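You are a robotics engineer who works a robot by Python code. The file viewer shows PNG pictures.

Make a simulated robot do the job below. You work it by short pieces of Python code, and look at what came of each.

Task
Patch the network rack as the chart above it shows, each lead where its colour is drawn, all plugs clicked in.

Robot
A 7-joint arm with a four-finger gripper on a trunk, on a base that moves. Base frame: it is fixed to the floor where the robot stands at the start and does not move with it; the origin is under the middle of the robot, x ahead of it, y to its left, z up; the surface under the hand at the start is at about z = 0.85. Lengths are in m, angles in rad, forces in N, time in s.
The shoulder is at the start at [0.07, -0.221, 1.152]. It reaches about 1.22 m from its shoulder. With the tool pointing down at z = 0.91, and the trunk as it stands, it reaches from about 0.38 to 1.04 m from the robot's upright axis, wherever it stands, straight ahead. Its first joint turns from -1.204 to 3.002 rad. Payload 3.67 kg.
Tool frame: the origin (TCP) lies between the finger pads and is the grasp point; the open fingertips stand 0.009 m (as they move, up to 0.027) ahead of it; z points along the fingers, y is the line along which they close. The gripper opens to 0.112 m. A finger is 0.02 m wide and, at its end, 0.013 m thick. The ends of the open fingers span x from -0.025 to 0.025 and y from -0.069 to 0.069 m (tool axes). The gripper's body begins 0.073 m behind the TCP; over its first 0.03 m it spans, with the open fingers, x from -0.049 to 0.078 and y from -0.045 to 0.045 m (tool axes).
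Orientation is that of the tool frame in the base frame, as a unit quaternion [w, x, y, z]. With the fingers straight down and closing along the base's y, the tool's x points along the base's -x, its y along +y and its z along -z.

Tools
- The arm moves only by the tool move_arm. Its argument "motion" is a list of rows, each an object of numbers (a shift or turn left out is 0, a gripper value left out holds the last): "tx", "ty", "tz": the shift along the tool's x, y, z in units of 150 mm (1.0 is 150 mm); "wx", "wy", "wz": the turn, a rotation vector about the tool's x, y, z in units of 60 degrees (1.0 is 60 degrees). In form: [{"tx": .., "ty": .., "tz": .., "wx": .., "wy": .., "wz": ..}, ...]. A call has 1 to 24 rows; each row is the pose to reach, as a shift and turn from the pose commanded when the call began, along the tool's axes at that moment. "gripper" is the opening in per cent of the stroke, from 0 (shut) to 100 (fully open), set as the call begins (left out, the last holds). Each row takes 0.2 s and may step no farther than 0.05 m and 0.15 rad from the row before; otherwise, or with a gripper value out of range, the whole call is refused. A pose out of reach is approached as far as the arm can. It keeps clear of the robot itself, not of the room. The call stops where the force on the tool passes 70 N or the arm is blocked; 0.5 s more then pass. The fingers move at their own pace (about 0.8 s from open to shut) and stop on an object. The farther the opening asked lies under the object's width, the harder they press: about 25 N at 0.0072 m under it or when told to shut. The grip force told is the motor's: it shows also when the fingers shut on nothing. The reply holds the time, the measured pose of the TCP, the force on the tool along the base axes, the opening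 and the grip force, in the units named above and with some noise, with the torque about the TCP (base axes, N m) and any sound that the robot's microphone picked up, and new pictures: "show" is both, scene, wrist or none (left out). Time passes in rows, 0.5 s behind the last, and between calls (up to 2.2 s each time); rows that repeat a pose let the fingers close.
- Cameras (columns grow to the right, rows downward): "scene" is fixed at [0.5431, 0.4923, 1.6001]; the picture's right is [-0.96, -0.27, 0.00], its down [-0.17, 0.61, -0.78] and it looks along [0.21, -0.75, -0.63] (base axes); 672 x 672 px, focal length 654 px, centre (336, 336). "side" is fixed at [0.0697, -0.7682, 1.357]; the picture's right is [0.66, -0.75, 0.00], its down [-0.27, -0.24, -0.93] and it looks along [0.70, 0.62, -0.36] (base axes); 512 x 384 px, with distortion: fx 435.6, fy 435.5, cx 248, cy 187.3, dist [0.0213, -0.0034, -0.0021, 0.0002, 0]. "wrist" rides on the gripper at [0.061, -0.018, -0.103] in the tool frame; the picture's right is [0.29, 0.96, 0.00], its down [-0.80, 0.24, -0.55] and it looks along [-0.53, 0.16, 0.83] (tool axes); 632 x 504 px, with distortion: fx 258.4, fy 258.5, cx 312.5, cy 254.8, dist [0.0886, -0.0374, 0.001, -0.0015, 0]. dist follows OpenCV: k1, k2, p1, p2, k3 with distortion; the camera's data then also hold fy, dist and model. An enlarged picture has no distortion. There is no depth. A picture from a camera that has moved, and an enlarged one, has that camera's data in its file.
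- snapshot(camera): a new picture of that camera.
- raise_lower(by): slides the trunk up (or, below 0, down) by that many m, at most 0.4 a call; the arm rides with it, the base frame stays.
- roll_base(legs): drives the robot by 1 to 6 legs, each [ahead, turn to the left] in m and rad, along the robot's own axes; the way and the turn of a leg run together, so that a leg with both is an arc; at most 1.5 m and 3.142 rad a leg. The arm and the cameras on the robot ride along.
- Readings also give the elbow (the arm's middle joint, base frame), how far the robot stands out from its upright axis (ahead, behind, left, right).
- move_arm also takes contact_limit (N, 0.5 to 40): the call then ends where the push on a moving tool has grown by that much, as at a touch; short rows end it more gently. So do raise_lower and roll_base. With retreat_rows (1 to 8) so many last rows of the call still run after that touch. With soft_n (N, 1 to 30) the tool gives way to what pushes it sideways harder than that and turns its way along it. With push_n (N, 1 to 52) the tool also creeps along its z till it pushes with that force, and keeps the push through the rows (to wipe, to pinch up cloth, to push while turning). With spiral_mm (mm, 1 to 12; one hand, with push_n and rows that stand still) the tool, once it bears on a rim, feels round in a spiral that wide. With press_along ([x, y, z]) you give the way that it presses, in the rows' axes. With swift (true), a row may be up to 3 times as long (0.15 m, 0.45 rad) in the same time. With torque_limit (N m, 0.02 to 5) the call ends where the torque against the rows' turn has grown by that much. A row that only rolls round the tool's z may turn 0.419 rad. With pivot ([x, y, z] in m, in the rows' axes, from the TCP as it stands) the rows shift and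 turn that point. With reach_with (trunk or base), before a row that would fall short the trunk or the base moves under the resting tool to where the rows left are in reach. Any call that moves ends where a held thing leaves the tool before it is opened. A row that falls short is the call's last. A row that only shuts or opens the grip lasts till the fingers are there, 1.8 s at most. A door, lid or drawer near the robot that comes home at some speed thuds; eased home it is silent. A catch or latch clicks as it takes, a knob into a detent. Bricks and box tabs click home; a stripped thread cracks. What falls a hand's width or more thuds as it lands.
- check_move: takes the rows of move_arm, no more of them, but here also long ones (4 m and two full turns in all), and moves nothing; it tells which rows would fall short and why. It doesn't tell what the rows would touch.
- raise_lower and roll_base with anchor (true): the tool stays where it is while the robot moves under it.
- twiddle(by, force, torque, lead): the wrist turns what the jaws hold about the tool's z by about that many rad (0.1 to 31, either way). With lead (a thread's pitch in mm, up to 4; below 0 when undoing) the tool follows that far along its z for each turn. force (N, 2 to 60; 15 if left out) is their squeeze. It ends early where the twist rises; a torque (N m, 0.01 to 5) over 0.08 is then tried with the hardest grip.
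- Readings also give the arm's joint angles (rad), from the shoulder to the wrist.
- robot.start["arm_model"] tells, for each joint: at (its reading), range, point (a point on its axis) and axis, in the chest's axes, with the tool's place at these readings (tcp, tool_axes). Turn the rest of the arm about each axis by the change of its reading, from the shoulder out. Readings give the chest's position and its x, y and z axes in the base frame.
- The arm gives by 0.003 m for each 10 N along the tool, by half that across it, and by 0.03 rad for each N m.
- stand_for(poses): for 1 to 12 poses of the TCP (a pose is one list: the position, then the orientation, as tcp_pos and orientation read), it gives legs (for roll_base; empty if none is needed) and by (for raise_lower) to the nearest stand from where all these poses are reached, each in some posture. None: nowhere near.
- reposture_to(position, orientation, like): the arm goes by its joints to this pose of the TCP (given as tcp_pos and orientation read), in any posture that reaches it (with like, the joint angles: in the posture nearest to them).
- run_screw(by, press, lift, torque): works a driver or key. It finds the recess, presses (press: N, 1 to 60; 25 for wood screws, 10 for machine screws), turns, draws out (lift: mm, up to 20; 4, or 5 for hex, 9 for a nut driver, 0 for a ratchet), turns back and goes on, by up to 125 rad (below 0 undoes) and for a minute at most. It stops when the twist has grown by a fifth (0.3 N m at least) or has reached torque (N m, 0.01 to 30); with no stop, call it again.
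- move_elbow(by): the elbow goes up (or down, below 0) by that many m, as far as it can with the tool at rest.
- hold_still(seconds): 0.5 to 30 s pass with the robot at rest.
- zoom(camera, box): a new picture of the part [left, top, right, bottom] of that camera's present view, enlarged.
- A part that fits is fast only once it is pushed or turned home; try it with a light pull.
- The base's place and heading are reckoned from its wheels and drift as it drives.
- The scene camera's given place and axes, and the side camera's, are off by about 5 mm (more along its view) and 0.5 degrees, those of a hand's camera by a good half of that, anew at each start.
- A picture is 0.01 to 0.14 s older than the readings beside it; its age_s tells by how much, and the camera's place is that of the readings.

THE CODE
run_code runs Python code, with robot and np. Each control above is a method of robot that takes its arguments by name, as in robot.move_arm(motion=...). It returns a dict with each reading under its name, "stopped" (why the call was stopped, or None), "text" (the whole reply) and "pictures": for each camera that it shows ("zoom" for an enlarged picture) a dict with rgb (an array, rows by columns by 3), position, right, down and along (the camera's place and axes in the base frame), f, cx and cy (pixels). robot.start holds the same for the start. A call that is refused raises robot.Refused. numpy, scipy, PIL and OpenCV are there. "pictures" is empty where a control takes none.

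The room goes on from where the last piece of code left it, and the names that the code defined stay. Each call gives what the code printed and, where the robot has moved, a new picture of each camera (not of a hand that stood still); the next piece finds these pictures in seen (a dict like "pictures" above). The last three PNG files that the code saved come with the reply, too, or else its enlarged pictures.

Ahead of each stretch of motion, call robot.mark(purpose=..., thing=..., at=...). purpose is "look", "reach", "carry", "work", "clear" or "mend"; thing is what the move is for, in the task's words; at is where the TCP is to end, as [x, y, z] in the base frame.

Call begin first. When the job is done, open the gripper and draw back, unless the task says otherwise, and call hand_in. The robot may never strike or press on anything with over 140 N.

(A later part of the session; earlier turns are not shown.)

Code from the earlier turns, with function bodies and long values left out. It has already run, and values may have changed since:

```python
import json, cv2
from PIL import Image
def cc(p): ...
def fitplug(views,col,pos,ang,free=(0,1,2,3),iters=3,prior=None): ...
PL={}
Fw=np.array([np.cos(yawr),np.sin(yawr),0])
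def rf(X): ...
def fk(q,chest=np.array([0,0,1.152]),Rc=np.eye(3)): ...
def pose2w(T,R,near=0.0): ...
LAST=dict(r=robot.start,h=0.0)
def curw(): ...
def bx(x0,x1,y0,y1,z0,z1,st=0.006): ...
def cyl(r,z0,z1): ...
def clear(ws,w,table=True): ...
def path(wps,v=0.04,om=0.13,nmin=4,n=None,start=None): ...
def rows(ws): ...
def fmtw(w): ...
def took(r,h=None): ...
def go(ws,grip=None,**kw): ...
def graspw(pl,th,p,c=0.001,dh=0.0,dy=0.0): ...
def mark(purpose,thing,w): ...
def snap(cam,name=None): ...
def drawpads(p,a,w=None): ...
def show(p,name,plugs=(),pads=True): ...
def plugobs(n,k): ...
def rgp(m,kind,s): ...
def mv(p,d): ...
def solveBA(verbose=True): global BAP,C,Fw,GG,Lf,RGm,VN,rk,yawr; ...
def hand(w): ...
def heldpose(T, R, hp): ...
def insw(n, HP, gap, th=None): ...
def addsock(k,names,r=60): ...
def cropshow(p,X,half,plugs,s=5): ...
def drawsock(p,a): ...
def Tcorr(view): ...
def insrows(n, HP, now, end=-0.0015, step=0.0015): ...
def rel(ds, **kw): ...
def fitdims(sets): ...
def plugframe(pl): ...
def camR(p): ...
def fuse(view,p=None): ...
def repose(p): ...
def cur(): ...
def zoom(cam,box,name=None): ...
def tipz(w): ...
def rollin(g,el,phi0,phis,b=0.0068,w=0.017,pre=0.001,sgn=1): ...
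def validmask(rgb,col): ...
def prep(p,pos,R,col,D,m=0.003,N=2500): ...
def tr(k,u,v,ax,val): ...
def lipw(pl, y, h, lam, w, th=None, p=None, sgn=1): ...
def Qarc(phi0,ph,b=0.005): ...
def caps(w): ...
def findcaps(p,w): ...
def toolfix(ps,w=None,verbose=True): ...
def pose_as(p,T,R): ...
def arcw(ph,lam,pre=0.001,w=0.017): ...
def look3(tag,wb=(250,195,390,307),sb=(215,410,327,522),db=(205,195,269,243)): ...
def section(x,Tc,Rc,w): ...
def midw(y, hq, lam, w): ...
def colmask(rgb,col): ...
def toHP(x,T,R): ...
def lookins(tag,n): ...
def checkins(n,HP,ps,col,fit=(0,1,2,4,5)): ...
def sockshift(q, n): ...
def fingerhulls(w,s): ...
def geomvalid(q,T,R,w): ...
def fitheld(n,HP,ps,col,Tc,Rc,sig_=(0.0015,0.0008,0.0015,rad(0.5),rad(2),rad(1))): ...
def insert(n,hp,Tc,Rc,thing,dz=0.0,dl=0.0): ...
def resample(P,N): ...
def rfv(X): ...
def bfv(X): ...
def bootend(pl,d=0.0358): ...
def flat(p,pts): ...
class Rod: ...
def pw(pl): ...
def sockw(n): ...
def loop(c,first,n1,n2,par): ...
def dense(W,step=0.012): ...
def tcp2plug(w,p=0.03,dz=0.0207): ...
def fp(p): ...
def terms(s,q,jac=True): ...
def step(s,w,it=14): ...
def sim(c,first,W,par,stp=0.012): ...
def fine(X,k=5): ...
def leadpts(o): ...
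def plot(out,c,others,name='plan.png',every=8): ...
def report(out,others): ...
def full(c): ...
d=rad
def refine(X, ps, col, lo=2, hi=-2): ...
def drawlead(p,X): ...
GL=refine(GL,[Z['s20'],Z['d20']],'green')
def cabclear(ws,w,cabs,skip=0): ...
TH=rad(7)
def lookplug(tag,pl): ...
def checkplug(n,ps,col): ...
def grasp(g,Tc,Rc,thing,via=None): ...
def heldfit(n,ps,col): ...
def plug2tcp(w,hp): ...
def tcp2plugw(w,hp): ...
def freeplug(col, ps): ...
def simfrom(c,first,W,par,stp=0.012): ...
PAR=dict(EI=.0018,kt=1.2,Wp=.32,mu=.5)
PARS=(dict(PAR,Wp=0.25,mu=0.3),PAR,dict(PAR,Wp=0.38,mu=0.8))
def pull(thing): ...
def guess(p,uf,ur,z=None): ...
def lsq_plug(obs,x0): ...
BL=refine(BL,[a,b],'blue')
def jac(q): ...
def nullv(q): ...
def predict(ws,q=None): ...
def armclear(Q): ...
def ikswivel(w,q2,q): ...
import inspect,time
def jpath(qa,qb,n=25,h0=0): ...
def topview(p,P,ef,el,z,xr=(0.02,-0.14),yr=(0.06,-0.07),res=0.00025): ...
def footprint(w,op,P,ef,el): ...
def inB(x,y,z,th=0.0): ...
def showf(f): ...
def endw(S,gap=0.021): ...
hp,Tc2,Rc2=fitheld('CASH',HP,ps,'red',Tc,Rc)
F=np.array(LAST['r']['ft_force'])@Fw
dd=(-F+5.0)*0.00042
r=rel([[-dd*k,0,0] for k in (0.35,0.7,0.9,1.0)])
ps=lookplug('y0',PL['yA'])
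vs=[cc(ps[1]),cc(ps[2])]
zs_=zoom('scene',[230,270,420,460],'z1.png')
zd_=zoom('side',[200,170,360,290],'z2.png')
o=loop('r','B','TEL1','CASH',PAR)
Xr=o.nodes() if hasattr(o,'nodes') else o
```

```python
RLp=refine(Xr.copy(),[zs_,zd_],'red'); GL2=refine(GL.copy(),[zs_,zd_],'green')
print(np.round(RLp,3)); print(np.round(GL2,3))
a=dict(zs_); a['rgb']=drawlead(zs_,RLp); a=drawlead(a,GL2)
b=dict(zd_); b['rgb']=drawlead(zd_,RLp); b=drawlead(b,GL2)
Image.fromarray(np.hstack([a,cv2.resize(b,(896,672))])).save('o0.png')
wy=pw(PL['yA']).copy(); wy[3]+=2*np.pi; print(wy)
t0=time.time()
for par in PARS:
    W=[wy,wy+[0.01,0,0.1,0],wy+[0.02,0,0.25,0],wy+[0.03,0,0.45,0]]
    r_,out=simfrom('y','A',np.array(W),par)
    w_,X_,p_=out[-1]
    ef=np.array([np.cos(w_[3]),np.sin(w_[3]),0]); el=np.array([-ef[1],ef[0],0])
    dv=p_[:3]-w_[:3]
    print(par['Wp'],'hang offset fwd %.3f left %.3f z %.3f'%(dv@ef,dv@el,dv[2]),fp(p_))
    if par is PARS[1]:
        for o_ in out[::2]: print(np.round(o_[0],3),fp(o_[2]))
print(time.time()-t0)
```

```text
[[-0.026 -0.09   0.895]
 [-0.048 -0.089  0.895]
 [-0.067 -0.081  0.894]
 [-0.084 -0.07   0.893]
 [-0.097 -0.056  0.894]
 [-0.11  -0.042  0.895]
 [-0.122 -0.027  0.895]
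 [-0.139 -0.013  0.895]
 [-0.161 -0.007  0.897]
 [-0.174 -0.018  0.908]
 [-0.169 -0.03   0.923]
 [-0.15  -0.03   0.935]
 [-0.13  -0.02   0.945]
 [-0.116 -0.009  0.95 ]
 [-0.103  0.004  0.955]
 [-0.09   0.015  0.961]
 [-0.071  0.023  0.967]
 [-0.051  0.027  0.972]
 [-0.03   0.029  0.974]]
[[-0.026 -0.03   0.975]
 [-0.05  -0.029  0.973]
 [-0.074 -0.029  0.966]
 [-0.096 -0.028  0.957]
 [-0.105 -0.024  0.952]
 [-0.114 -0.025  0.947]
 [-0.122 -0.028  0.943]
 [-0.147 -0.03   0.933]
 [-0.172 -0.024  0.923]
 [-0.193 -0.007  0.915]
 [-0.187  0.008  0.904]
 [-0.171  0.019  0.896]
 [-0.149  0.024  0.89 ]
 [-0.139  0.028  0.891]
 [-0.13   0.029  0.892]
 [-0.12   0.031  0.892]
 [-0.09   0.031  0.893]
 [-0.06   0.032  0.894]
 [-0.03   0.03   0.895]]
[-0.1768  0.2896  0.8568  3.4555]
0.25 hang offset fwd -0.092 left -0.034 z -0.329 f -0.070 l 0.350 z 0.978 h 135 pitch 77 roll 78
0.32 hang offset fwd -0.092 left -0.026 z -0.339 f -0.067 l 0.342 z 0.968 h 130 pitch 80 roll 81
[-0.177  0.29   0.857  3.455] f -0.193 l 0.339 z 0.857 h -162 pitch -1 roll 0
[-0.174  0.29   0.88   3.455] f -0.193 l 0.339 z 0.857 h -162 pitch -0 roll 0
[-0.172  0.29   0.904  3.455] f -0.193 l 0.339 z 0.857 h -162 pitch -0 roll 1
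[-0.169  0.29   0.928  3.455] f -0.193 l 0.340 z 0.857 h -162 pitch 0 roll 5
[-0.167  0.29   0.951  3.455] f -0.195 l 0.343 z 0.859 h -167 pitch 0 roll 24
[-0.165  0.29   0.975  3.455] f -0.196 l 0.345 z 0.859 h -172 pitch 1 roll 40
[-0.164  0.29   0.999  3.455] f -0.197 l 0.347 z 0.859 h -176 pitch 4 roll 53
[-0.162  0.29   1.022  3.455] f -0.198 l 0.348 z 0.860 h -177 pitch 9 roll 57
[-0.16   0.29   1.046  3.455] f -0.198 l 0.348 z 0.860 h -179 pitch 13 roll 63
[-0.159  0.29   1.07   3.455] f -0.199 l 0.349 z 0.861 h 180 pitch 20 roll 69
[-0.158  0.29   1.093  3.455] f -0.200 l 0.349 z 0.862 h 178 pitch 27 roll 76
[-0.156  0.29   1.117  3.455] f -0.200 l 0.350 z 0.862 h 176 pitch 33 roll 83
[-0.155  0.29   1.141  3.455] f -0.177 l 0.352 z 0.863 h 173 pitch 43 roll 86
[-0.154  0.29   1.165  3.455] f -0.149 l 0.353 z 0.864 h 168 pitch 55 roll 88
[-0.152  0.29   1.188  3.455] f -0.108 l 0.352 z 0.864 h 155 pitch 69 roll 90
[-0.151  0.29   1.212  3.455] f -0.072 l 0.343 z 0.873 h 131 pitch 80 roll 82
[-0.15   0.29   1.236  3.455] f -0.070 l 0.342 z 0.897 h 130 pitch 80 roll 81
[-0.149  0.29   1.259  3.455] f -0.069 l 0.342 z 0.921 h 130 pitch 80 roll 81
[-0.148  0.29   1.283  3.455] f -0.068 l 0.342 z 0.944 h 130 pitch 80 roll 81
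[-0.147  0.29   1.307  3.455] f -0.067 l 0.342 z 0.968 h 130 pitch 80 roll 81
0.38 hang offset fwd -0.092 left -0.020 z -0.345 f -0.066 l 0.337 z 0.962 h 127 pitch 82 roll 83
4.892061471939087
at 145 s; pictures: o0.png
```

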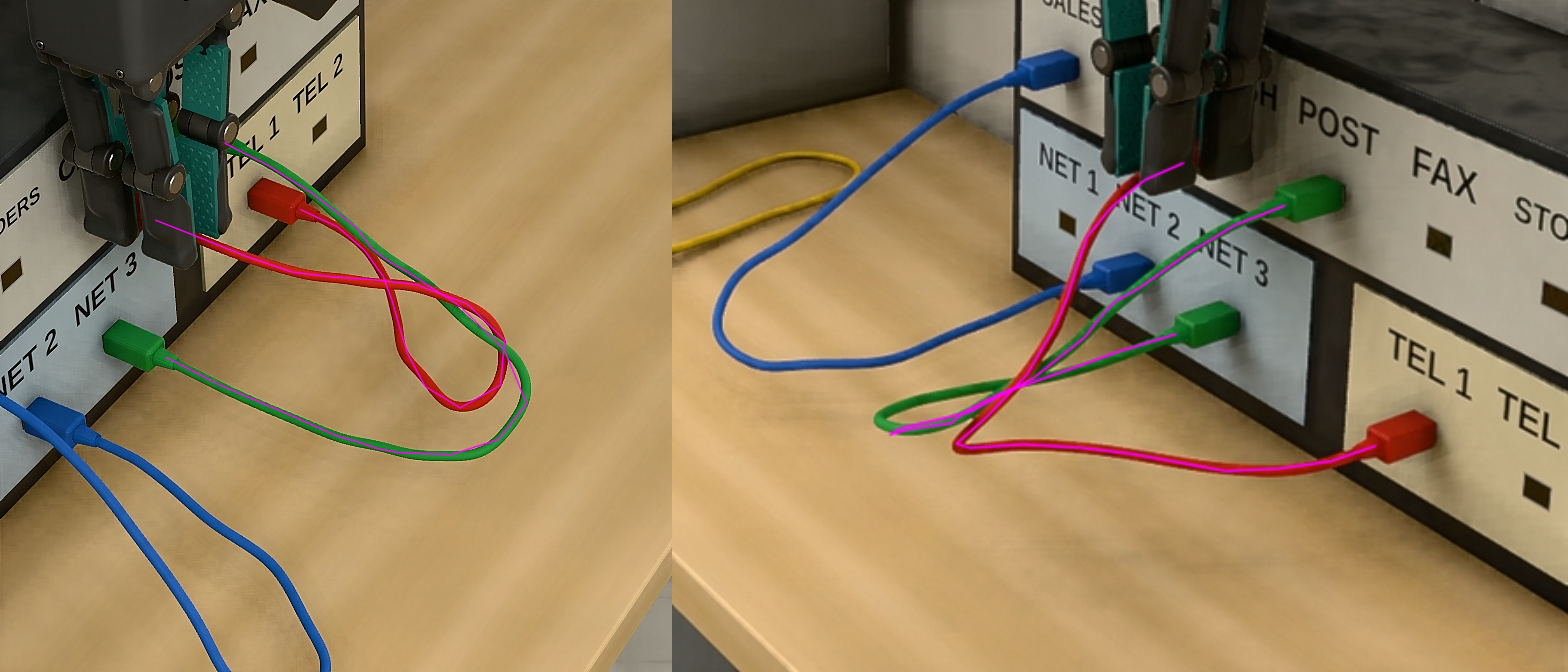

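```python
oth=dict(g=GL2,b=BL,r=RLp); CAB=dict(g=GL2,b=BL,r=RLp)
S=sockw('TEL2')
def tail(): return [[-0.042,-0.153,0.898,d(0)],endw(S),endw(S,0.0)]
cand={
 'rev':[[0.0,-0.225,1.28,0],[0.0,-0.225,1.20,0],[-0.055,-0.22,1.15,0],[-0.085,-0.21,1.08,0],[-0.075,-0.18,0.97,0]]+tail(),
 'rev2':[[-0.02,-0.215,1.28,0],[-0.02,-0.215,1.20,0],[-0.07,-0.21,1.14,0],[-0.09,-0.195,1.06,0],[-0.075,-0.17,0.96,0]]+tail(),
 'straight':[[-0.05,-0.21,1.28,0],[-0.05,-0.21,1.20,0],[-0.06,-0.19,1.08,0],[-0.06,-0.17,0.97,0]]+tail(),
 'h-30':[[-0.02,-0.26,1.28,d(-30)],[-0.02,-0.26,1.20,d(-30)],[-0.07,-0.225,1.14,d(-30)],[-0.09,-0.19,1.06,d(-22)],[-0.075,-0.165,0.96,d(-10)]]+tail(),
 'h30':[[-0.04,-0.19,1.28,d(30)],[-0.04,-0.19,1.20,d(30)],[-0.085,-0.21,1.14,d(25)],[-0.10,-0.2,1.06,d(15)],[-0.08,-0.17,0.96,d(5)]]+tail(),
}
res_={}
for k,W in cand.items():
    for par in PARS:
        r_,out=simfrom('y','A',np.array(W,float),par)
        print(k,par['mu'],end=' '); report(out,oth)
        res_[k,par['mu']]=out
plot(res_['rev2',0.5],'y',oth,'plan.png',every=4)
for o_ in res_['rev2',0.5][::2]: print(np.round(o_[0],3),fp(o_[2]))
```

```text
rev 0.3 end f -0.076 l -0.270 z 0.857 h -46 pitch -0 roll 1 | g 0.099@40 | b 0.204@40 | r 0.057@40 | min f of plug -0.100, max z 0.951, n 41
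rev 0.5 end f -0.094 l -0.254 z 0.857 h -50 pitch -0 roll 1 | g 0.083@40 | b 0.180@40 | r 0.053@40 | min f of plug -0.103, max z 0.941, n 41
rev 0.8 end f -0.102 l -0.241 z 0.857 h -46 pitch 0 roll 1 | g 0.077@40 | b 0.168@40 | r 0.051@40 | min f of plug -0.105, max z 0.935, n 41
rev2 0.3 end f -0.079 l -0.271 z 0.857 h -47 pitch -0 roll 1 | g 0.098@39 | b 0.202@39 | r 0.056@39 | min f of plug -0.118, max z 0.951, n 40
rev2 0.5 end f -0.102 l -0.254 z 0.857 h -54 pitch -0 roll 1 | g 0.080@39 | b 0.175@39 | r 0.052@39 | min f of plug -0.121, max z 0.941, n 40
rev2 0.8 end f -0.120 l -0.234 z 0.857 h -56 pitch 0 roll 1 | g 0.071@38 | b 0.153@39 | r 0.044@39 | min f of plug -0.124, max z 0.935, n 40
straight 0.3 end f -0.092 l -0.281 z 0.857 h -52 pitch -0 roll 1 | g 0.099@37 | b 0.204@37 | r 0.057@37 | min f of plug -0.142, max z 0.951, n 38
straight 0.5 end f -0.122 l -0.258 z 0.857 h -62 pitch -0 roll 1 | g 0.074@27 | b 0.170@37 | r 0.051@37 | min f of plug -0.146, max z 0.941, n 38
straight 0.8 end f -0.145 l -0.225 z 0.857 h -69 pitch 0 roll 1 | g 0.040@29 | b 0.138@37 | r 0.035@37 | min f of plug -0.148, max z 0.935, n 38
h-30 0.3 end f -0.085 l -0.270 z 0.857 h -50 pitch -0 roll 1 | g 0.086@29 | b 0.199@41 | r 0.056@41 | min f of plug -0.122, max z 0.951, n 42
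h-30 0.5 end f -0.100 l -0.249 z 0.857 h -53 pitch -0 roll 1 | g 0.074@32 | b 0.172@41 | r 0.051@41 | min f of plug -0.119, max z 0.941, n 42
h-30 0.8 end f -0.113 l -0.225 z 0.857 h -53 pitch 0 roll 1 | g 0.070@40 | b 0.149@41 | r 0.041@41 | min f of plug -0.117, max z 0.935, n 42
h30 0.3 end f -0.086 l -0.276 z 0.857 h -50 pitch -0 roll 1 | g 0.098@40 | b 0.203@40 | r 0.057@40 | min f of plug -0.111, max z 0.951, n 41
h30 0.5 end f -0.111 l -0.262 z 0.857 h -57 pitch -0 roll 1 | g 0.082@40 | b 0.178@40 | r 0.053@40 | min f of plug -0.118, max z 0.941, n 41
h30 0.8 end f -0.122 l -0.251 z 0.857 h -56 pitch -0 roll 1 | g 0.077@40 | b 0.168@40 | r 0.051@40 | min f of plug -0.124, max z 0.935, n 41
[-0.02  -0.215  1.28   0.   ] f -0.112 l -0.241 z 0.941 h -68 pitch 80 roll 81
[-0.02  -0.215  1.254  0.   ] f -0.112 l -0.241 z 0.916 h -68 pitch 80 roll 81
[-0.02  -0.215  1.23   0.   ] f -0.112 l -0.241 z 0.892 h -68 pitch 80 roll 81
[-0.02  -0.215  1.208  0.   ] f -0.112 l -0.241 z 0.869 h -68 pitch 80 roll 81
[-0.024 -0.215  1.188  0.   ] f -0.112 l -0.240 z 0.864 h -49 pitch 77 roll 87
[-0.041 -0.213  1.171  0.   ] f -0.113 l -0.240 z 0.864 h -30 pitch 69 roll 91
[-0.061 -0.212  1.153  0.   ] f -0.114 l -0.239 z 0.864 h -18 pitch 61 roll 88
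[-0.073 -0.209  1.134  0.   ] f -0.115 l -0.238 z 0.864 h -11 pitch 53 roll 83
[-0.08  -0.206  1.112  0.   ] f -0.116 l -0.238 z 0.864 h -9 pitch 46 roll 74
[-0.087 -0.201  1.089  0.   ] f -0.117 l -0.237 z 0.863 h -9 pitch 39 roll 67
[-0.09  -0.196  1.066  0.   ] f -0.119 l -0.236 z 0.862 h -9 pitch 32 roll 60
[-0.089 -0.191  1.043  0.   ] f -0.120 l -0.235 z 0.861 h -12 pitch 25 roll 55
[-0.087 -0.186  1.02   0.   ] f -0.121 l -0.233 z 0.860 h -15 pitch 17 roll 52
[-0.083 -0.18   0.997  0.   ] f -0.120 l -0.233 z 0.860 h -18 pitch 12 roll 47
[-0.078 -0.174  0.974  0.   ] f -0.119 l -0.233 z 0.859 h -24 pitch 7 roll 43
[-0.073 -0.168  0.952  0.   ] f -0.113 l -0.237 z 0.859 h -28 pitch 1 roll 35
[-0.064 -0.162  0.927  0.   ] f -0.110 l -0.238 z 0.858 h -31 pitch -0 roll 16
[-0.052 -0.156  0.906  0.   ] f -0.107 l -0.239 z 0.857 h -32 pitch 0 roll 2
[-0.036 -0.152  0.897  0.   ] f -0.105 l -0.243 z 0.857 h -38 pitch -0 roll 1
[-0.012 -0.15   0.895  0.   ] f -0.103 l -0.251 z 0.857 h -48 pitch -0 roll 1
at 145 s; pictures: plan.png
```

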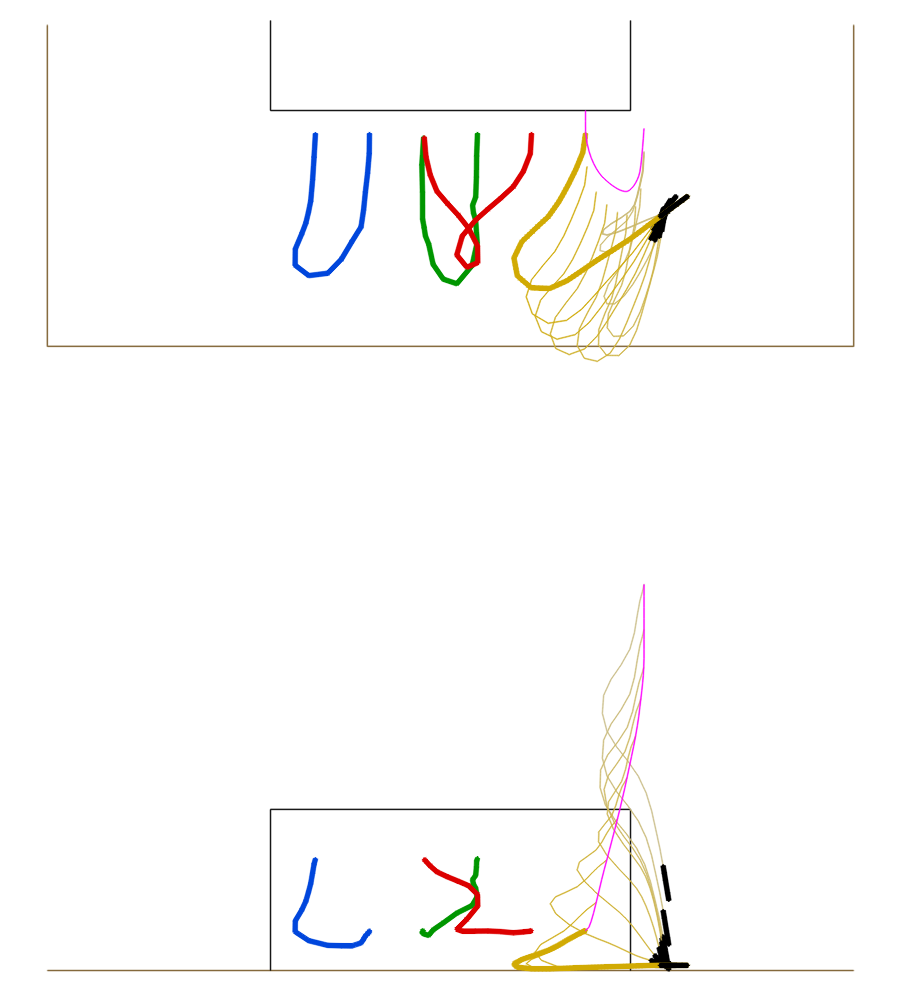

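```python
gY=graspw(PL['yA'],TH,0.0135,c=0.0); gY[3]+=2*np.pi*(gY[3]<0); hovY=gY+[0,0,0.028,0,0,0]
print(fmtw(gY),clear(np.array([gY,hovY]),0.024))
w0=curw()
upY=np.array([-0.105,0.075,1.06,d(20),d(1),0])
wsA=np.r_[[w0],path([w0+[-0.004,0,0.02,0,0,0],upY],v=0.035)]
qa=predict(wsA)[-1]; print(np.round(qa,2),len(wsA))
CABy=dict(CAB,y=full('y'))
print(clear(wsA,0.024),cabclear(wsA,0.024,CAB))
q_=qa.copy()
# continue to the pick by min-norm IK to get a seed
seedws=np.linspace(upY,hovY,40); Qs=predict(seedws,qa); print('min-norm',np.round(Qs[-1],2),armclear(Qs))
for q2_ in (-0.1,0.0,0.1,0.2,0.3,0.45):
    qb_=ikswivel(hovY,q2_,Qs[-1]); W=jpath(qa,qb_,h0=upY[3])
    print(q2_,np.round(qb_,2),'elbow',np.round(rf(fk(qb_)[2][3]),3))
    print('   ',clear(W,0.024)); print('   ',cabclear(W,0.024,CABy), armclear(np.array([qa+(qb_-qa)*s_ for s_ in np.linspace(0,1,25)])))
```

```text
f -0.1373 l 0.3024 z 0.8801 h 197.98 th 7.00 roll 0.00 {'rack': (0.1033, 'wrist', 0), 'back': (0.1253, 'cam', 1), 'left': (0.0718, 'cam', 1), 'right': (0.6995, 'wrist', 1), 'table': (-0.0006, 'fingers', 0)}
[ 2.55 -0.23 -0.1   1.68  0.33 -0.88 -0.24] 8
{'rack': (0.0055, 'fingers', 0), 'back': (0.0653, 'wrist', 0), 'left': (0.3143, 'wrist', 7), 'right': (0.4199, 'wrist', 0), 'table': (0.1184, 'fingers', 0)} {'g': (0.032, 'fingers', 1), 'b': (0.079, 'fingers', 0), 'r': (0.005, 'fingers', 0)}
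min-norm [ 2.09  0.    0.63  1.37 -0.58 -1.04 -2.45] {'left': (0.087, 39), 'right': (0.315, 30)}
-0.1 [ 2.16 -0.1   0.48  1.37 -0.37 -0.98 -2.58] elbow [-0.359  0.009  1.41 ]
    {'rack': (0.0222, 'cam', 16), 'back': (0.107, 'cam', 17), 'left': (0.0718, 'cam', 24), 'right': (0.4526, 'cam', 0), 'table': (0.0274, 'fingers', 24)}
    {'g': (0.102, 'fingers', 1), 'b': (0.001, 'fingers', 10), 'r': (0.07, 'fingers', 3), 'y': (0.023, 'fingers', 24)} {'left': (0.087, 24), 'right': (0.365, 24)}
0.0 [ 2.09  0.    0.63  1.37 -0.58 -1.04 -2.45] elbow [-0.33  -0.032  1.386]
    {'rack': (0.0294, 'cam', 15), 'back': (0.1147, 'cam', 17), 'left': (0.0718, 'cam', 24), 'right': (0.4526, 'cam', 0), 'table': (0.0274, 'fingers', 24)}
    {'g': (0.102, 'fingers', 1), 'b': (-0.001, 'fingers', 10), 'r': (0.069, 'fingers', 1), 'y': (0.023, 'fingers', 24)} {'left': (0.087, 24), 'right': (0.327, 24)}
0.1 [ 2.01  0.1   0.81  1.37 -0.81 -1.13 -2.32] elbow [-0.301 -0.073  1.349]
    {'rack': (0.0415, 'cam', 15), 'back': (0.1253, 'cam', 24), 'left': (0.0718, 'cam', 24), 'right': (0.4526, 'cam', 0), 'table': (0.0254, 'fingers', 21)}
    {'g': (0.099, 'fingers', 5), 'b': (-0.001, 'fingers', 10), 'r': (0.069, 'fingers', 1), 'y': (0.019, 'fingers', 20)} {'left': (0.087, 24), 'right': (0.287, 24)}
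0.2 [ 1.87  0.2   1.04  1.37 -1.06 -1.27 -2.21] elbow [-0.273 -0.113  1.288]
    {'rack': (0.0658, 'cam', 13), 'back': (0.1253, 'cam', 24), 'left': (0.0715, 'wrist', 21), 'right': (0.4526, 'cam', 0), 'table': (0.0153, 'fingers', 18)}
    {'g': (0.096, 'fingers', 4), 'b': (-0.0, 'fingers', 9), 'r': (0.068, 'fingers', 1), 'y': (0.008, 'fingers', 18)} {'left': (0.085, 22), 'right': (0.247, 24)}
0.3 [ 1.66  0.3   1.38  1.37 -1.34 -1.49 -2.1 ] elbow [-0.253 -0.157  1.193]
    {'rack': (0.0722, 'fingers', 0), 'back': (0.1134, 'cam', 24), 'left': (0.0529, 'wrist', 18), 'right': (0.4526, 'cam', 0), 'table': (0.0, 'fingers', 15)}
    {'g': (0.094, 'fingers', 3), 'b': (0.005, 'fingers', 5), 'r': (0.069, 'fingers', 1), 'y': (0.008, 'fingers', 20)} {'left': (0.071, 19), 'right': (0.207, 24)}
0.45 [ 1.41  0.45  1.75  1.4  -1.61 -1.73 -1.97] elbow [-0.259 -0.235  1.083]
    {'rack': (-0.0042, 'cam', 24), 'back': (0.064, 'cam', 24), 'left': (0.053, 'wrist', 15), 'right': (0.4526, 'cam', 0), 'table': (-0.01, 'fingers', 13)}
    {'g': (0.092, 'fingers', 3), 'b': (-0.0, 'body', 24), 'r': (0.07, 'fingers', 0), 'y': (0.004, 'fingers', 20)} {'left': (0.073, 15), 'right': (0.13, 24)}
at 145 s; pictures: none, as the robot has not moved
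```

```python
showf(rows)
def rowsU(ws):
    mo=rows(ws); prev=np.zeros(3); out=[]
    for m in mo:
        m=dict(m); v=np.array([m.get('wx',0),m.get('wy',0),m.get('wz',0)])*np.pi/3; a=np.linalg.norm(v)
        if a>1e-6:
            alt=v/a*(a-2*np.pi)
            if np.linalg.norm(alt-prev)<np.linalg.norm(v-prev): v=alt
        prev=v; m['wx'],m['wy'],m['wz']=[float(x) for x in v/(np.pi/3)]; out.append(m)
    return out
w0=curw()
wps=[w0+[-0.004,0,0.02,0,0,0],[-0.07,0.055,1.048,d(10),d(0.5),0],[-0.15,0.18,1.04,d(100),d(3.5),0],[-0.142,0.285,0.96,d(185),d(6.5),0],hovY]
ws=np.r_[[w0],path(wps,n=23,v=0.04,om=0.22)]
print(np.round(ws,3)); print(np.round(np.diff(ws[:,3]),3).max(),np.linalg.norm(np.diff(ws[:,:3],axis=0),axis=1).max())
print(clear(ws[3:],0.024),cabclear(ws[3:],0.024,CABy)); Qp=predict(ws); print(armclear(Qp),np.round(Qp[-1],2))
mo=rowsU(ws); print(mo[-1]); print(robot.check_move(motion=mo)['text'])
```

```text
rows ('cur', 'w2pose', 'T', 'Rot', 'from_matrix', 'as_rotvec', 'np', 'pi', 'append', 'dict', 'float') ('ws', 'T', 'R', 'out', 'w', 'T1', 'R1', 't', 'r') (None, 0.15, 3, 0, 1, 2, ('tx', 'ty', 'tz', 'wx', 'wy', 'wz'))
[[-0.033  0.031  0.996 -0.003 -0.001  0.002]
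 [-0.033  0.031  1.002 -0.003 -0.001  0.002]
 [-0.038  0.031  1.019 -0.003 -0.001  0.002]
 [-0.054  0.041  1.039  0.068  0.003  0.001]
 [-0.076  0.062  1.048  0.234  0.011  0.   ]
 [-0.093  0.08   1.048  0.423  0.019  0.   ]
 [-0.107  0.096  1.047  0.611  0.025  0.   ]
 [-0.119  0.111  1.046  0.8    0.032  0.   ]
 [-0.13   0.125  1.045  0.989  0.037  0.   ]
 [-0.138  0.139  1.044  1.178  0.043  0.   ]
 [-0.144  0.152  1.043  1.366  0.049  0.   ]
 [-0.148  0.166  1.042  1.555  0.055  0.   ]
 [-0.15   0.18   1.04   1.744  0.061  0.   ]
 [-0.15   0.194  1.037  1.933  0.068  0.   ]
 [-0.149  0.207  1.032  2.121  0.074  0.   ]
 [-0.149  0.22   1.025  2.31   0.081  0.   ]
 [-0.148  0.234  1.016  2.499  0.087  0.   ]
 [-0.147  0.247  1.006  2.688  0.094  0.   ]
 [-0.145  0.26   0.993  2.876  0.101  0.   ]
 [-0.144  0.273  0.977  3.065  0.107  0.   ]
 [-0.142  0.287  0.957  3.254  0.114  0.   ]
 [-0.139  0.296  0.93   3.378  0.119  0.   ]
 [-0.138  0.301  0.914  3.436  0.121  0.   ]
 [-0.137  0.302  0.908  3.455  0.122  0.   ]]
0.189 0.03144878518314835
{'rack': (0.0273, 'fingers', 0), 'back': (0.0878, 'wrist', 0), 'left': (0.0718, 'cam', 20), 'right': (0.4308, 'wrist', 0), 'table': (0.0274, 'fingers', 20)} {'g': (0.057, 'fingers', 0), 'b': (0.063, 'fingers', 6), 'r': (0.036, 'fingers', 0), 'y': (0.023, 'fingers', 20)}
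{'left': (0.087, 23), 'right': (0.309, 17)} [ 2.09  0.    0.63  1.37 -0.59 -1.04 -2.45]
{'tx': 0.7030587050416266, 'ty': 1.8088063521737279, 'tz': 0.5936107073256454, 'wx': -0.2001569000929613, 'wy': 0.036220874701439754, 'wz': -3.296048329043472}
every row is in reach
at 145 s; pictures: scene, wrist, side
```

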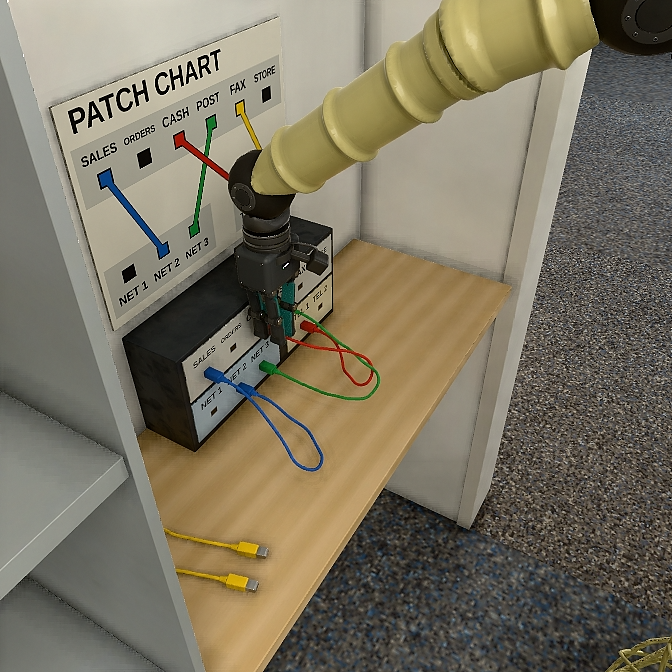

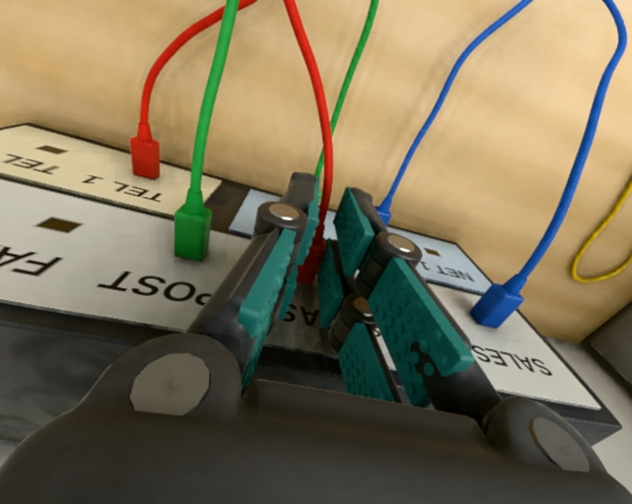

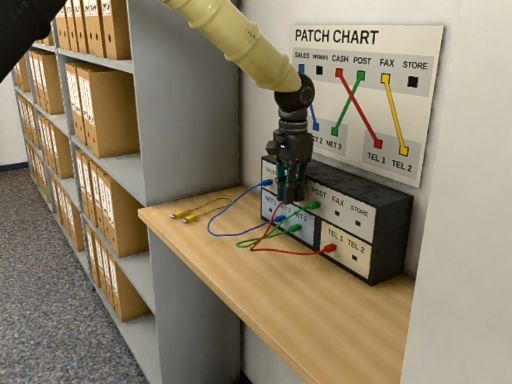

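```python
mark('reach','yellow plug',hovY)
r=took(robot.move_arm(motion=mo,gripper=float(0.024/0.112*100),swift=True),hovY[3])
ps=lookplug('y1',PL['yA'])
Tc,Rc,xw=checkplug('yA',ps,'yellow')
```

```text
t 150.0 f -0.1406 l 0.3038 z 0.9079 h 197.80 th 7.25 roll 0.09 | F(f,l,z) [-0.1  0.3 -0.2] | open 0.0238 grip 0.1 | stopped None
  q [2.075, 0.023, 0.674, 1.372, -0.639, -1.059, -2.407] torque [-0.01, 0.03, 0.0]
  > joints allow a turn about the tool's z of: [2.443, -0.698]
toolfix 3 caps; shift (f,l,z) mm [-0.5   0.08  0.06] rot [0.  0.1 0. ] res [ 0.1  0.2  0.   0.1  0.4 -0.2]
wrist view puts the plug at [-0.176   0.29    0.8568] -164.2423218421879 room cameras [-0.1768  0.2896  0.8568] -162.0164196340514
at 150 s; pictures: scene, wrist, side, o0.png, o1.png, o2.png
```

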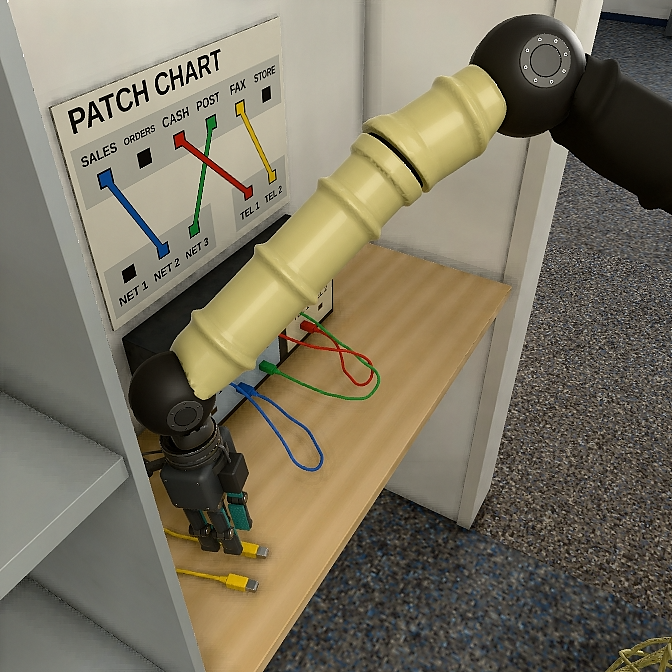

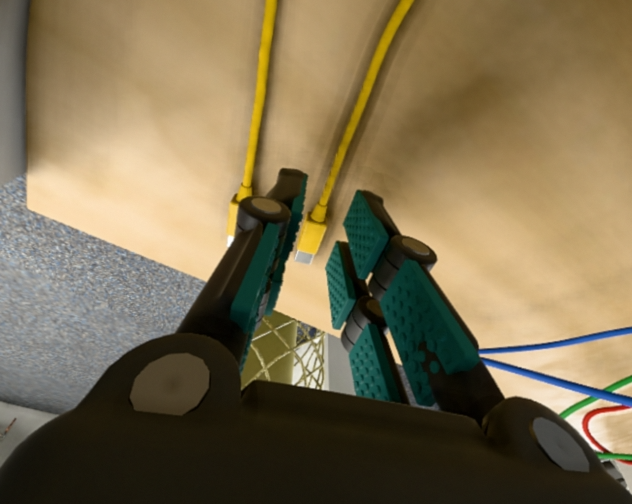

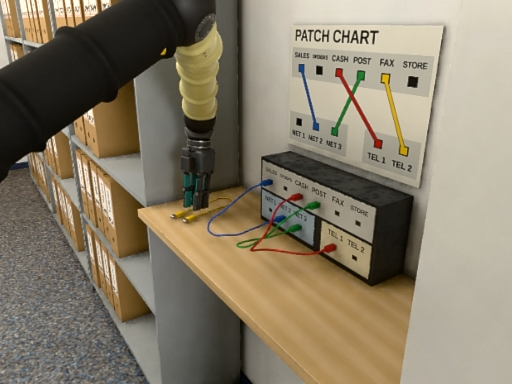

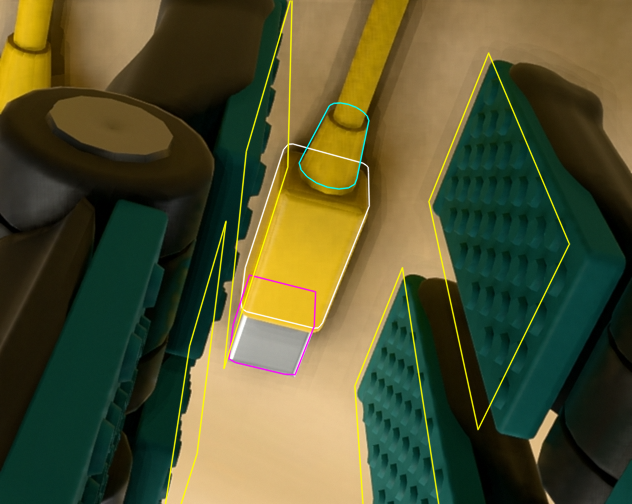

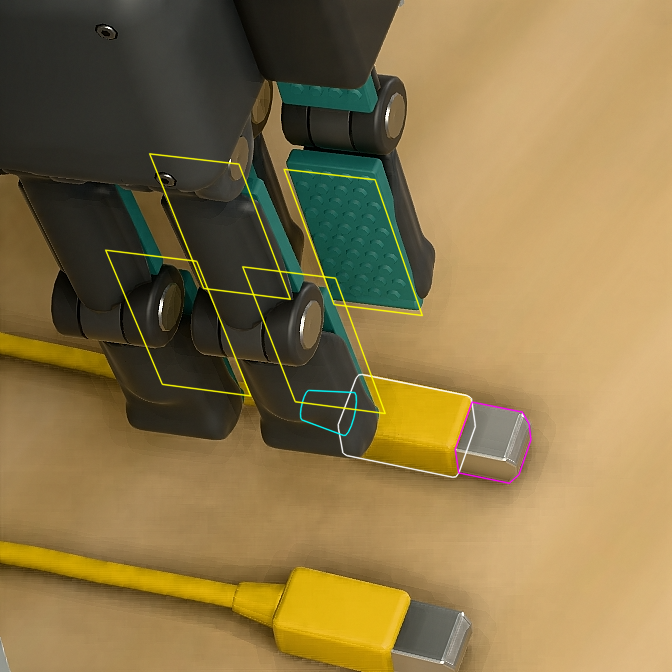

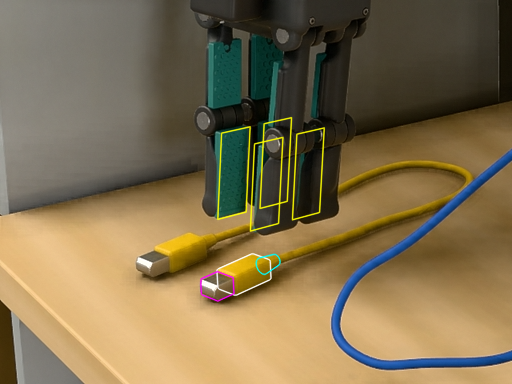

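```python
print(fmtw(curw()),fmtw(gY))
assert abs(curw()[3]-gY[3])<0.1
r=grasp(gY,Tc,Rc,'yellow plug')
ps=lookplug('y2',PL['yA'])
HP=heldfit('yA',ps,'yellow')
```

```text
f -0.1405 l 0.3036 z 0.9074 h 197.78 th 7.25 roll 0.09 f -0.1373 l 0.3024 z 0.8801 h 197.98 th 7.00 roll 0.00
t 151.7 f -0.1365 l 0.3016 z 0.8796 h 198.19 th 6.79 roll -0.01 | F(f,l,z) [-1.4  0.   1.2] | open 0.0238 grip 0.1 | stopped None
  q [2.044, 0.019, 0.658, 1.368, -0.656, -1.023, -2.414] torque [-0.03, -0.03, -0.01]
  > joints allow a turn about the tool's z of: [2.618, -0.698]
t 152.4 f -0.1364 l 0.3016 z 0.8795 h 198.14 th 6.79 roll -0.01 | F(f,l,z) [-0.4 -1.1 -0.3] | open 0.014 grip 24.9 | stopped None
  q [2.044, 0.019, 0.658, 1.368, -0.656, -1.023, -2.414] torque [0.01, 0.02, -0.01]
  > mean force: [-0.04, 0.2, 0.33]
  > joints allow a turn about the tool's z of: [2.618, -0.698]
toolfix 2 caps; shift (f,l,z) mm [-0.39 -0.83  0.93] rot [ 0.1 -0.1  0.3] res [-0.3  0.  -0.2  0.4]
HP [-0.0384 -0.      0.0284] [-0.      6.7857  0.0123]
at 152 s; pictures: scene, wrist, side, o0.png
```

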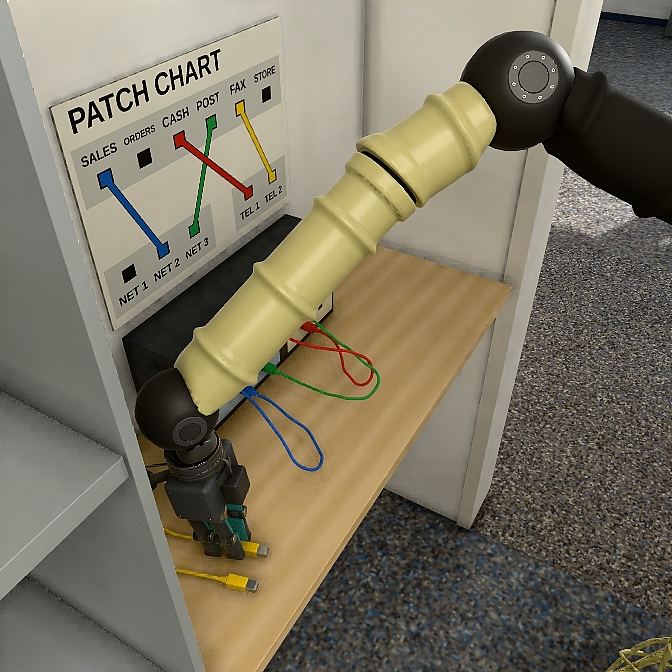

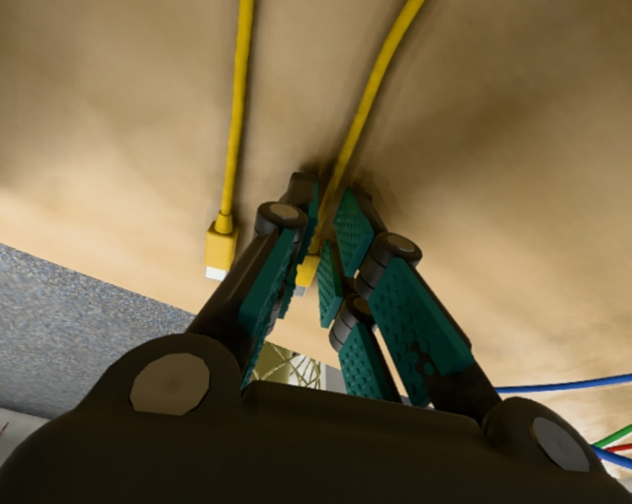

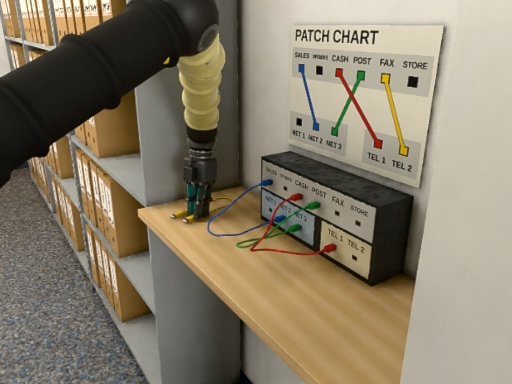

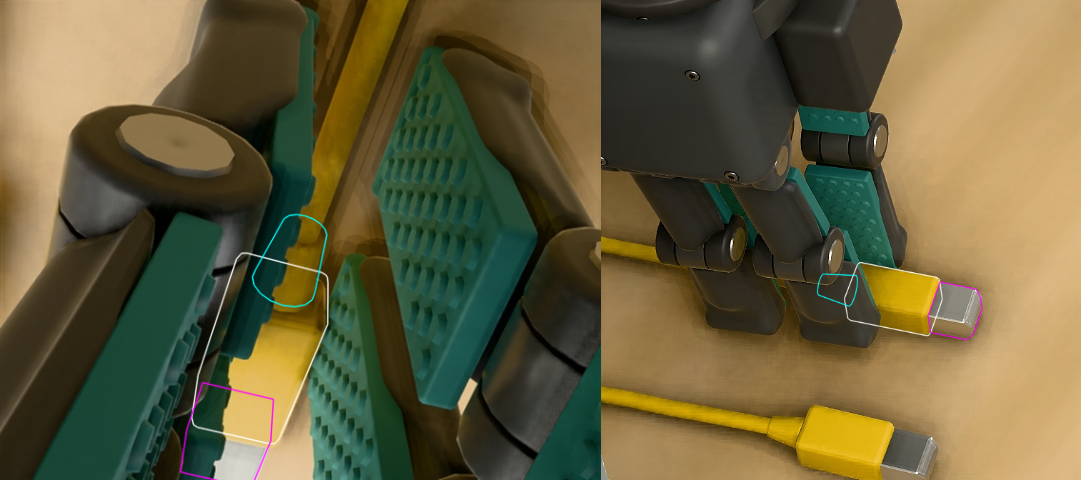

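```python
def ef_(h): return np.array([np.cos(h),np.sin(h)])
def el_(h): return np.array([-np.sin(h),np.cos(h)])
def heldfor(axis,z,h): 
    p=np.array(axis)+0.092*ef_(h)+0.026*el_(h); return np.array([p[0],p[1],z,h])
def trap(n,r0,r1):
    t=np.linspace(0,n,n*50+1); v=np.minimum(1,np.minimum(t/r0,(n-t)/r1)); s=np.cumsum(v); s=(s-s[0])/(s[-1]-s[0]); return s[50::50]
wp0=tcp2plugw(curw(),HP); print(wp0)
# lift: explicit timing (row, f, l, z, h)
K=np.array([[0,wp0[0],wp0[1],wp0[2],wp0[3]],[2,-0.177,0.2896,0.885,wp0[3]],[5,-0.178,0.290,0.975,d(197)],[8,-0.183,0.292,1.07,d(194)],[11,-0.205,0.296,1.135,d(190)],[14,-0.232,0.301,1.18,d(186)],[17,-0.249,0.305,1.22,d(182)],[21,-0.256,0.307,1.295,d(178.5)],[24,-0.257,0.307,1.32,d(178)]])
from scipy.interpolate import CubicSpline as CS
Wl=CS(K[:,0],K[:,1:],bc_type='clamped')(np.arange(1,25))
ax0=Wl[-1,:2]-0.092*ef_(Wl[-1,3])-0.026*el_(Wl[-1,3]); print('axis',ax0)
ax1=np.array([-0.095,-0.251])
s=trap(24,5,5)
AX=CS([0,0.3,0.65,1],np.array([ax0,[-0.205,ax0[1]+(ax1[1]-ax0[1])*0.3],[-0.195,ax0[1]+(ax1[1]-ax0[1])*0.66],ax1]),bc_type='natural')(s)
Wc=np.array([heldfor(a,1.32,d(178)+(d(17)-d(178))*k) for a,k in zip(AX,s)])
print(np.round(np.c_[Wc,AX],3))
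wsL=np.array([plug2tcp(w_,HP) for w_ in Wl]); wsC=np.array([plug2tcp(w_,HP) for w_ in Wc])
QL_=predict(wsL); QC_=predict(wsC,QL_[-1])
print(np.round(QL_[-1],2),np.round(QC_[-1],2),np.round(QC_.min(0),2),np.round(QC_.max(0),2))
print(armclear(QL_),armclear(QC_)); print(clear(wsL,0.014)); print(clear(wsC,0.014))
print(np.abs(np.diff(wsC[:,3])).max(),np.linalg.norm(np.diff(wsC[:,:3],axis=0),axis=1).max(),np.linalg.norm(np.diff(wsL[:,:3],axis=0),axis=1).max())
r_,out=simfrom('y','A',np.r_[[wp0[:4]],Wl,Wc],PAR); report(out,oth)
r_=Rod('y','A',PAR); r_.base(wp0[:4]); r_.solve(300); r_.step(wp0[:4]); prev=wp0[:4]
for i,w_ in enumerate(Wl):
    for k in (1/3,2/3,1): r_.step(prev+(w_-prev)*k)
    prev=w_; print(i+1,np.round(w_,3),fp(r_.plug()))
```

```text
[-0.1762  0.2879  0.8568  3.4584]
axis [-0.1641  0.3298]
[[-0.258  0.305  1.32   3.092 -0.165  0.327]
 [-0.262  0.3    1.32   3.047 -0.168  0.318]
 [-0.267  0.292  1.32   2.973 -0.172  0.302]
 [-0.273  0.281  1.32   2.869 -0.178  0.281]
 [-0.28   0.266  1.32   2.735 -0.185  0.254]
 [-0.284  0.249  1.32   2.588 -0.192  0.223]
 [-0.286  0.232  1.32   2.44  -0.199  0.192]
 [-0.284  0.213  1.32   2.292 -0.204  0.161]
 [-0.28   0.193  1.32   2.144 -0.208  0.13 ]
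 [-0.272  0.172  1.32   1.996 -0.211  0.099]
 [-0.262  0.148  1.32   1.848 -0.212  0.067]
 [-0.248  0.123  1.32   1.7   -0.21   0.035]
 [-0.232  0.096  1.32   1.552 -0.207  0.004]
 [-0.212  0.067  1.32   1.404 -0.202 -0.028]
 [-0.19   0.037  1.32   1.257 -0.194 -0.058]
 [-0.165  0.005  1.32   1.109 -0.183 -0.089]
 [-0.138 -0.029  1.32   0.961 -0.17  -0.119]
 [-0.111 -0.064  1.32   0.813 -0.155 -0.149]
 [-0.083 -0.101  1.32   0.665 -0.139 -0.178]
 [-0.057 -0.135  1.32   0.532 -0.123 -0.205]
 [-0.038 -0.163  1.32   0.429 -0.111 -0.225]
 [-0.025 -0.183  1.32   0.355 -0.102 -0.239]
 [-0.017 -0.195  1.32   0.311 -0.097 -0.248]
 [-0.015 -0.199  1.32   0.297 -0.095 -0.251]]
[ 2.53  0.05  0.8   1.23 -0.35 -1.56 -2.12] [ 2.81  0.14 -0.28  1.42  0.   -1.25 -0.34] [ 2.54  0.05 -0.28  1.23 -0.35 -1.56 -2.1 ] [ 2.99  0.18  0.8   1.72  0.   -1.22 -0.34]
{'left': (0.087, 1), 'right': (0.301, 9)} {'left': (0.096, 0), 'right': (0.175, 23)}
{'rack': (0.1055, 'wrist', 0), 'back': (0.1256, 'cam', 0), 'left': (0.0716, 'cam', 2), 'right': (0.6943, 'wrist', 23), 'table': (0.0085, 'fingers', 0)}
{'rack': (0.2897, 'fingers', 23), 'back': (0.1059, 'box', 23), 'left': (0.086, 'wrist', 0), 'right': (0.1666, 'cam', 23), 'table': (0.4636, 'fingers', 0)}
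0.14789368924794122 0.04037529507403506 0.0334305564538286
end f -0.096 l -0.251 z 0.981 h -51 pitch 80 roll 81 | g 0.054@69 | b 0.079@51 | r 0.055@70 | min f of plug -0.212, max z 0.981, n 100
1 [-0.176  0.289  0.865  3.459] f -0.192 l 0.337 z 0.857 h -162 pitch -1 roll 0
2 [-0.177  0.29   0.885  3.458] f -0.192 l 0.337 z 0.857 h -161 pitch -0 roll 0
3 [-0.177  0.29   0.912  3.455] f -0.193 l 0.337 z 0.857 h -161 pitch -0 roll 2
4 [-0.178  0.29   0.942  3.449] f -0.195 l 0.341 z 0.859 h -167 pitch 0 roll 20
5 [-0.178  0.29   0.975  3.438] f -0.197 l 0.344 z 0.859 h -174 pitch 2 roll 42
6 [-0.178  0.29   1.008  3.424] f -0.199 l 0.346 z 0.859 h -177 pitch 9 roll 52
7 [-0.18   0.291  1.041  3.406] f -0.200 l 0.347 z 0.860 h -179 pitch 15 roll 60
8 [-0.183  0.292  1.07   3.386] f -0.201 l 0.347 z 0.861 h 179 pitch 23 roll 66
9 [-0.189  0.293  1.095  3.364] f -0.202 l 0.348 z 0.862 h 176 pitch 31 roll 73
10 [-0.196  0.294  1.116  3.34 ] f -0.204 l 0.348 z 0.863 h 173 pitch 38 roll 79
11 [-0.205  0.296  1.135  3.316] f -0.204 l 0.349 z 0.863 h 170 pitch 45 roll 84
12 [-0.214  0.298  1.152  3.293] f -0.205 l 0.349 z 0.864 h 167 pitch 51 roll 87
13 [-0.224  0.299  1.167  3.27 ] f -0.205 l 0.350 z 0.864 h 162 pitch 57 roll 90
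14 [-0.232  0.301  1.18   3.246] f -0.193 l 0.350 z 0.864 h 154 pitch 64 roll 91
15 [-0.239  0.303  1.192  3.222] f -0.174 l 0.347 z 0.864 h 139 pitch 72 roll 90
16 [-0.245  0.304  1.205  3.199] f -0.154 l 0.335 z 0.866 h 116 pitch 80 roll 81
17 [-0.249  0.305  1.22   3.176] f -0.158 l 0.334 z 0.881 h 114 pitch 80 roll 81
18 [-0.252  0.306  1.238  3.156] f -0.160 l 0.333 z 0.899 h 113 pitch 80 roll 81
19 [-0.254  0.306  1.258  3.139] f -0.161 l 0.332 z 0.919 h 112 pitch 80 roll 81
20 [-0.255  0.307  1.278  3.125] f -0.162 l 0.331 z 0.939 h 111 pitch 80 roll 81
21 [-0.256  0.307  1.295  3.115] f -0.163 l 0.330 z 0.956 h 111 pitch 80 roll 81
22 [-0.257  0.307  1.308  3.11 ] f -0.163 l 0.330 z 0.970 h 110 pitch 80 roll 81
23 [-0.257  0.307  1.317  3.107] f -0.164 l 0.329 z 0.978 h 110 pitch 80 roll 81
24 [-0.257  0.307  1.32   3.107] f -0.164 l 0.329 z 0.981 h 110 pitch 80 roll 81
at 152 s; pictures: none, as the robot has not moved
```

```python
K=np.array([[0,wp0[0],wp0[1],wp0[2],wp0[3]],[2,-0.177,0.289,0.89,wp0[3]],[5,-0.178,0.290,0.995,d(196.5)],[8,-0.187,0.293,1.095,d(193)],[11,-0.212,0.298,1.158,d(188.5)],[14,-0.234,0.302,1.187,d(185)],[17,-0.246,0.305,1.206,d(182)],[20,-0.251,0.306,1.235,d(179.5)],[24,-0.252,0.307,1.27,d(178)]])
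Wl=CS(K[:,0],K[:,1:],bc_type='clamped')(np.arange(1,25))
ax0=Wl[-1,:2]-0.092*ef_(Wl[-1,3])-0.026*el_(Wl[-1,3])
AX=CS([0,0.3,0.65,1],np.array([ax0,[-0.198,ax0[1]+(ax1[1]-ax0[1])*0.3],[-0.192,ax0[1]+(ax1[1]-ax0[1])*0.66],ax1]),bc_type='natural')(s)
Zc=np.interp(s,[0,0.25,0.4,0.72,1],[1.27,1.308,1.318,1.318,1.28]); 
Zc=CS([0,0.27,0.55,0.8,1],[1.27,1.308,1.32,1.31,1.285],bc_type='natural')(s)
Wc=np.array([heldfor(a,z_,d(178)+(d(17)-d(178))*k) for a,k,z_ in zip(AX,s,Zc)])
wsL=np.array([plug2tcp(w_,HP) for w_ in Wl]); wsC=np.array([plug2tcp(w_,HP) for w_ in Wc])
print(np.round(Wl[:,2],3)); print(np.round(Zc,3))
r_,out=simfrom('y','A',np.r_[[wp0[:4]],Wl,Wc],PAR); report(out,oth)
QL_=predict(wsL); QC_=predict(wsC,QL_[-1]); print(np.round(QC_.min(0),2),np.round(QC_.max(0),2),armclear(QC_))
both=np.r_[wsL[1::2],wsC[1::2]]
c_=robot.check_move(motion=rowsU(both))['text']; print(c_)
if c_.startswith('every row'):
    mark('carry','yellow lead to TEL 2',insw('TEL2',HP,0.021))
    r=go(wsL)
    z1=zoom('side',[130,40,330,240],'z1.png')
```

```text
[0.866 0.89  0.922 0.958 0.995 1.031 1.065 1.095 1.121 1.141 1.158 1.17  1.18  1.187 1.193 1.199 1.206 1.214 1.224 1.235 1.247 1.258 1.267 1.27 ]
[1.271 1.273 1.278 1.284 1.291 1.298 1.305 1.31  1.314 1.317 1.319 1.32  1.32  1.32  1.318 1.316 1.313 1.308 1.303 1.297 1.292 1.288 1.286 1.285]
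end f -0.096 l -0.251 z 0.946 h -51 pitch 80 roll 81 | g 0.052@65 | b 0.064@47 | r 0.053@66 | min f of plug -0.206, max z 0.981, n 96
[ 2.51  0.06 -0.28  1.31 -0.37 -1.47 -2.1 ] [ 2.98  0.18  0.78  1.71  0.01 -1.18 -0.34] {'left': (0.096, 0), 'right': (0.175, 23)}
every row is in reach
t 157.5 f -0.2088 l 0.3055 z 1.2943 h 177.95 th 7.10 roll -0.08 | F(f,l,z) [ 0.5  0.9 -0.4] | open 0.014 grip 24.4 | stopped None
  q [2.505, 0.054, 0.784, 1.29, -0.365, -1.48, -2.117] torque [0.02, -0.01, 0.02]
  > joints allow a turn about the tool's z of: [2.094, -1.222]
at 158 s; pictures: scene, wrist, side, 329_zoom.png
```

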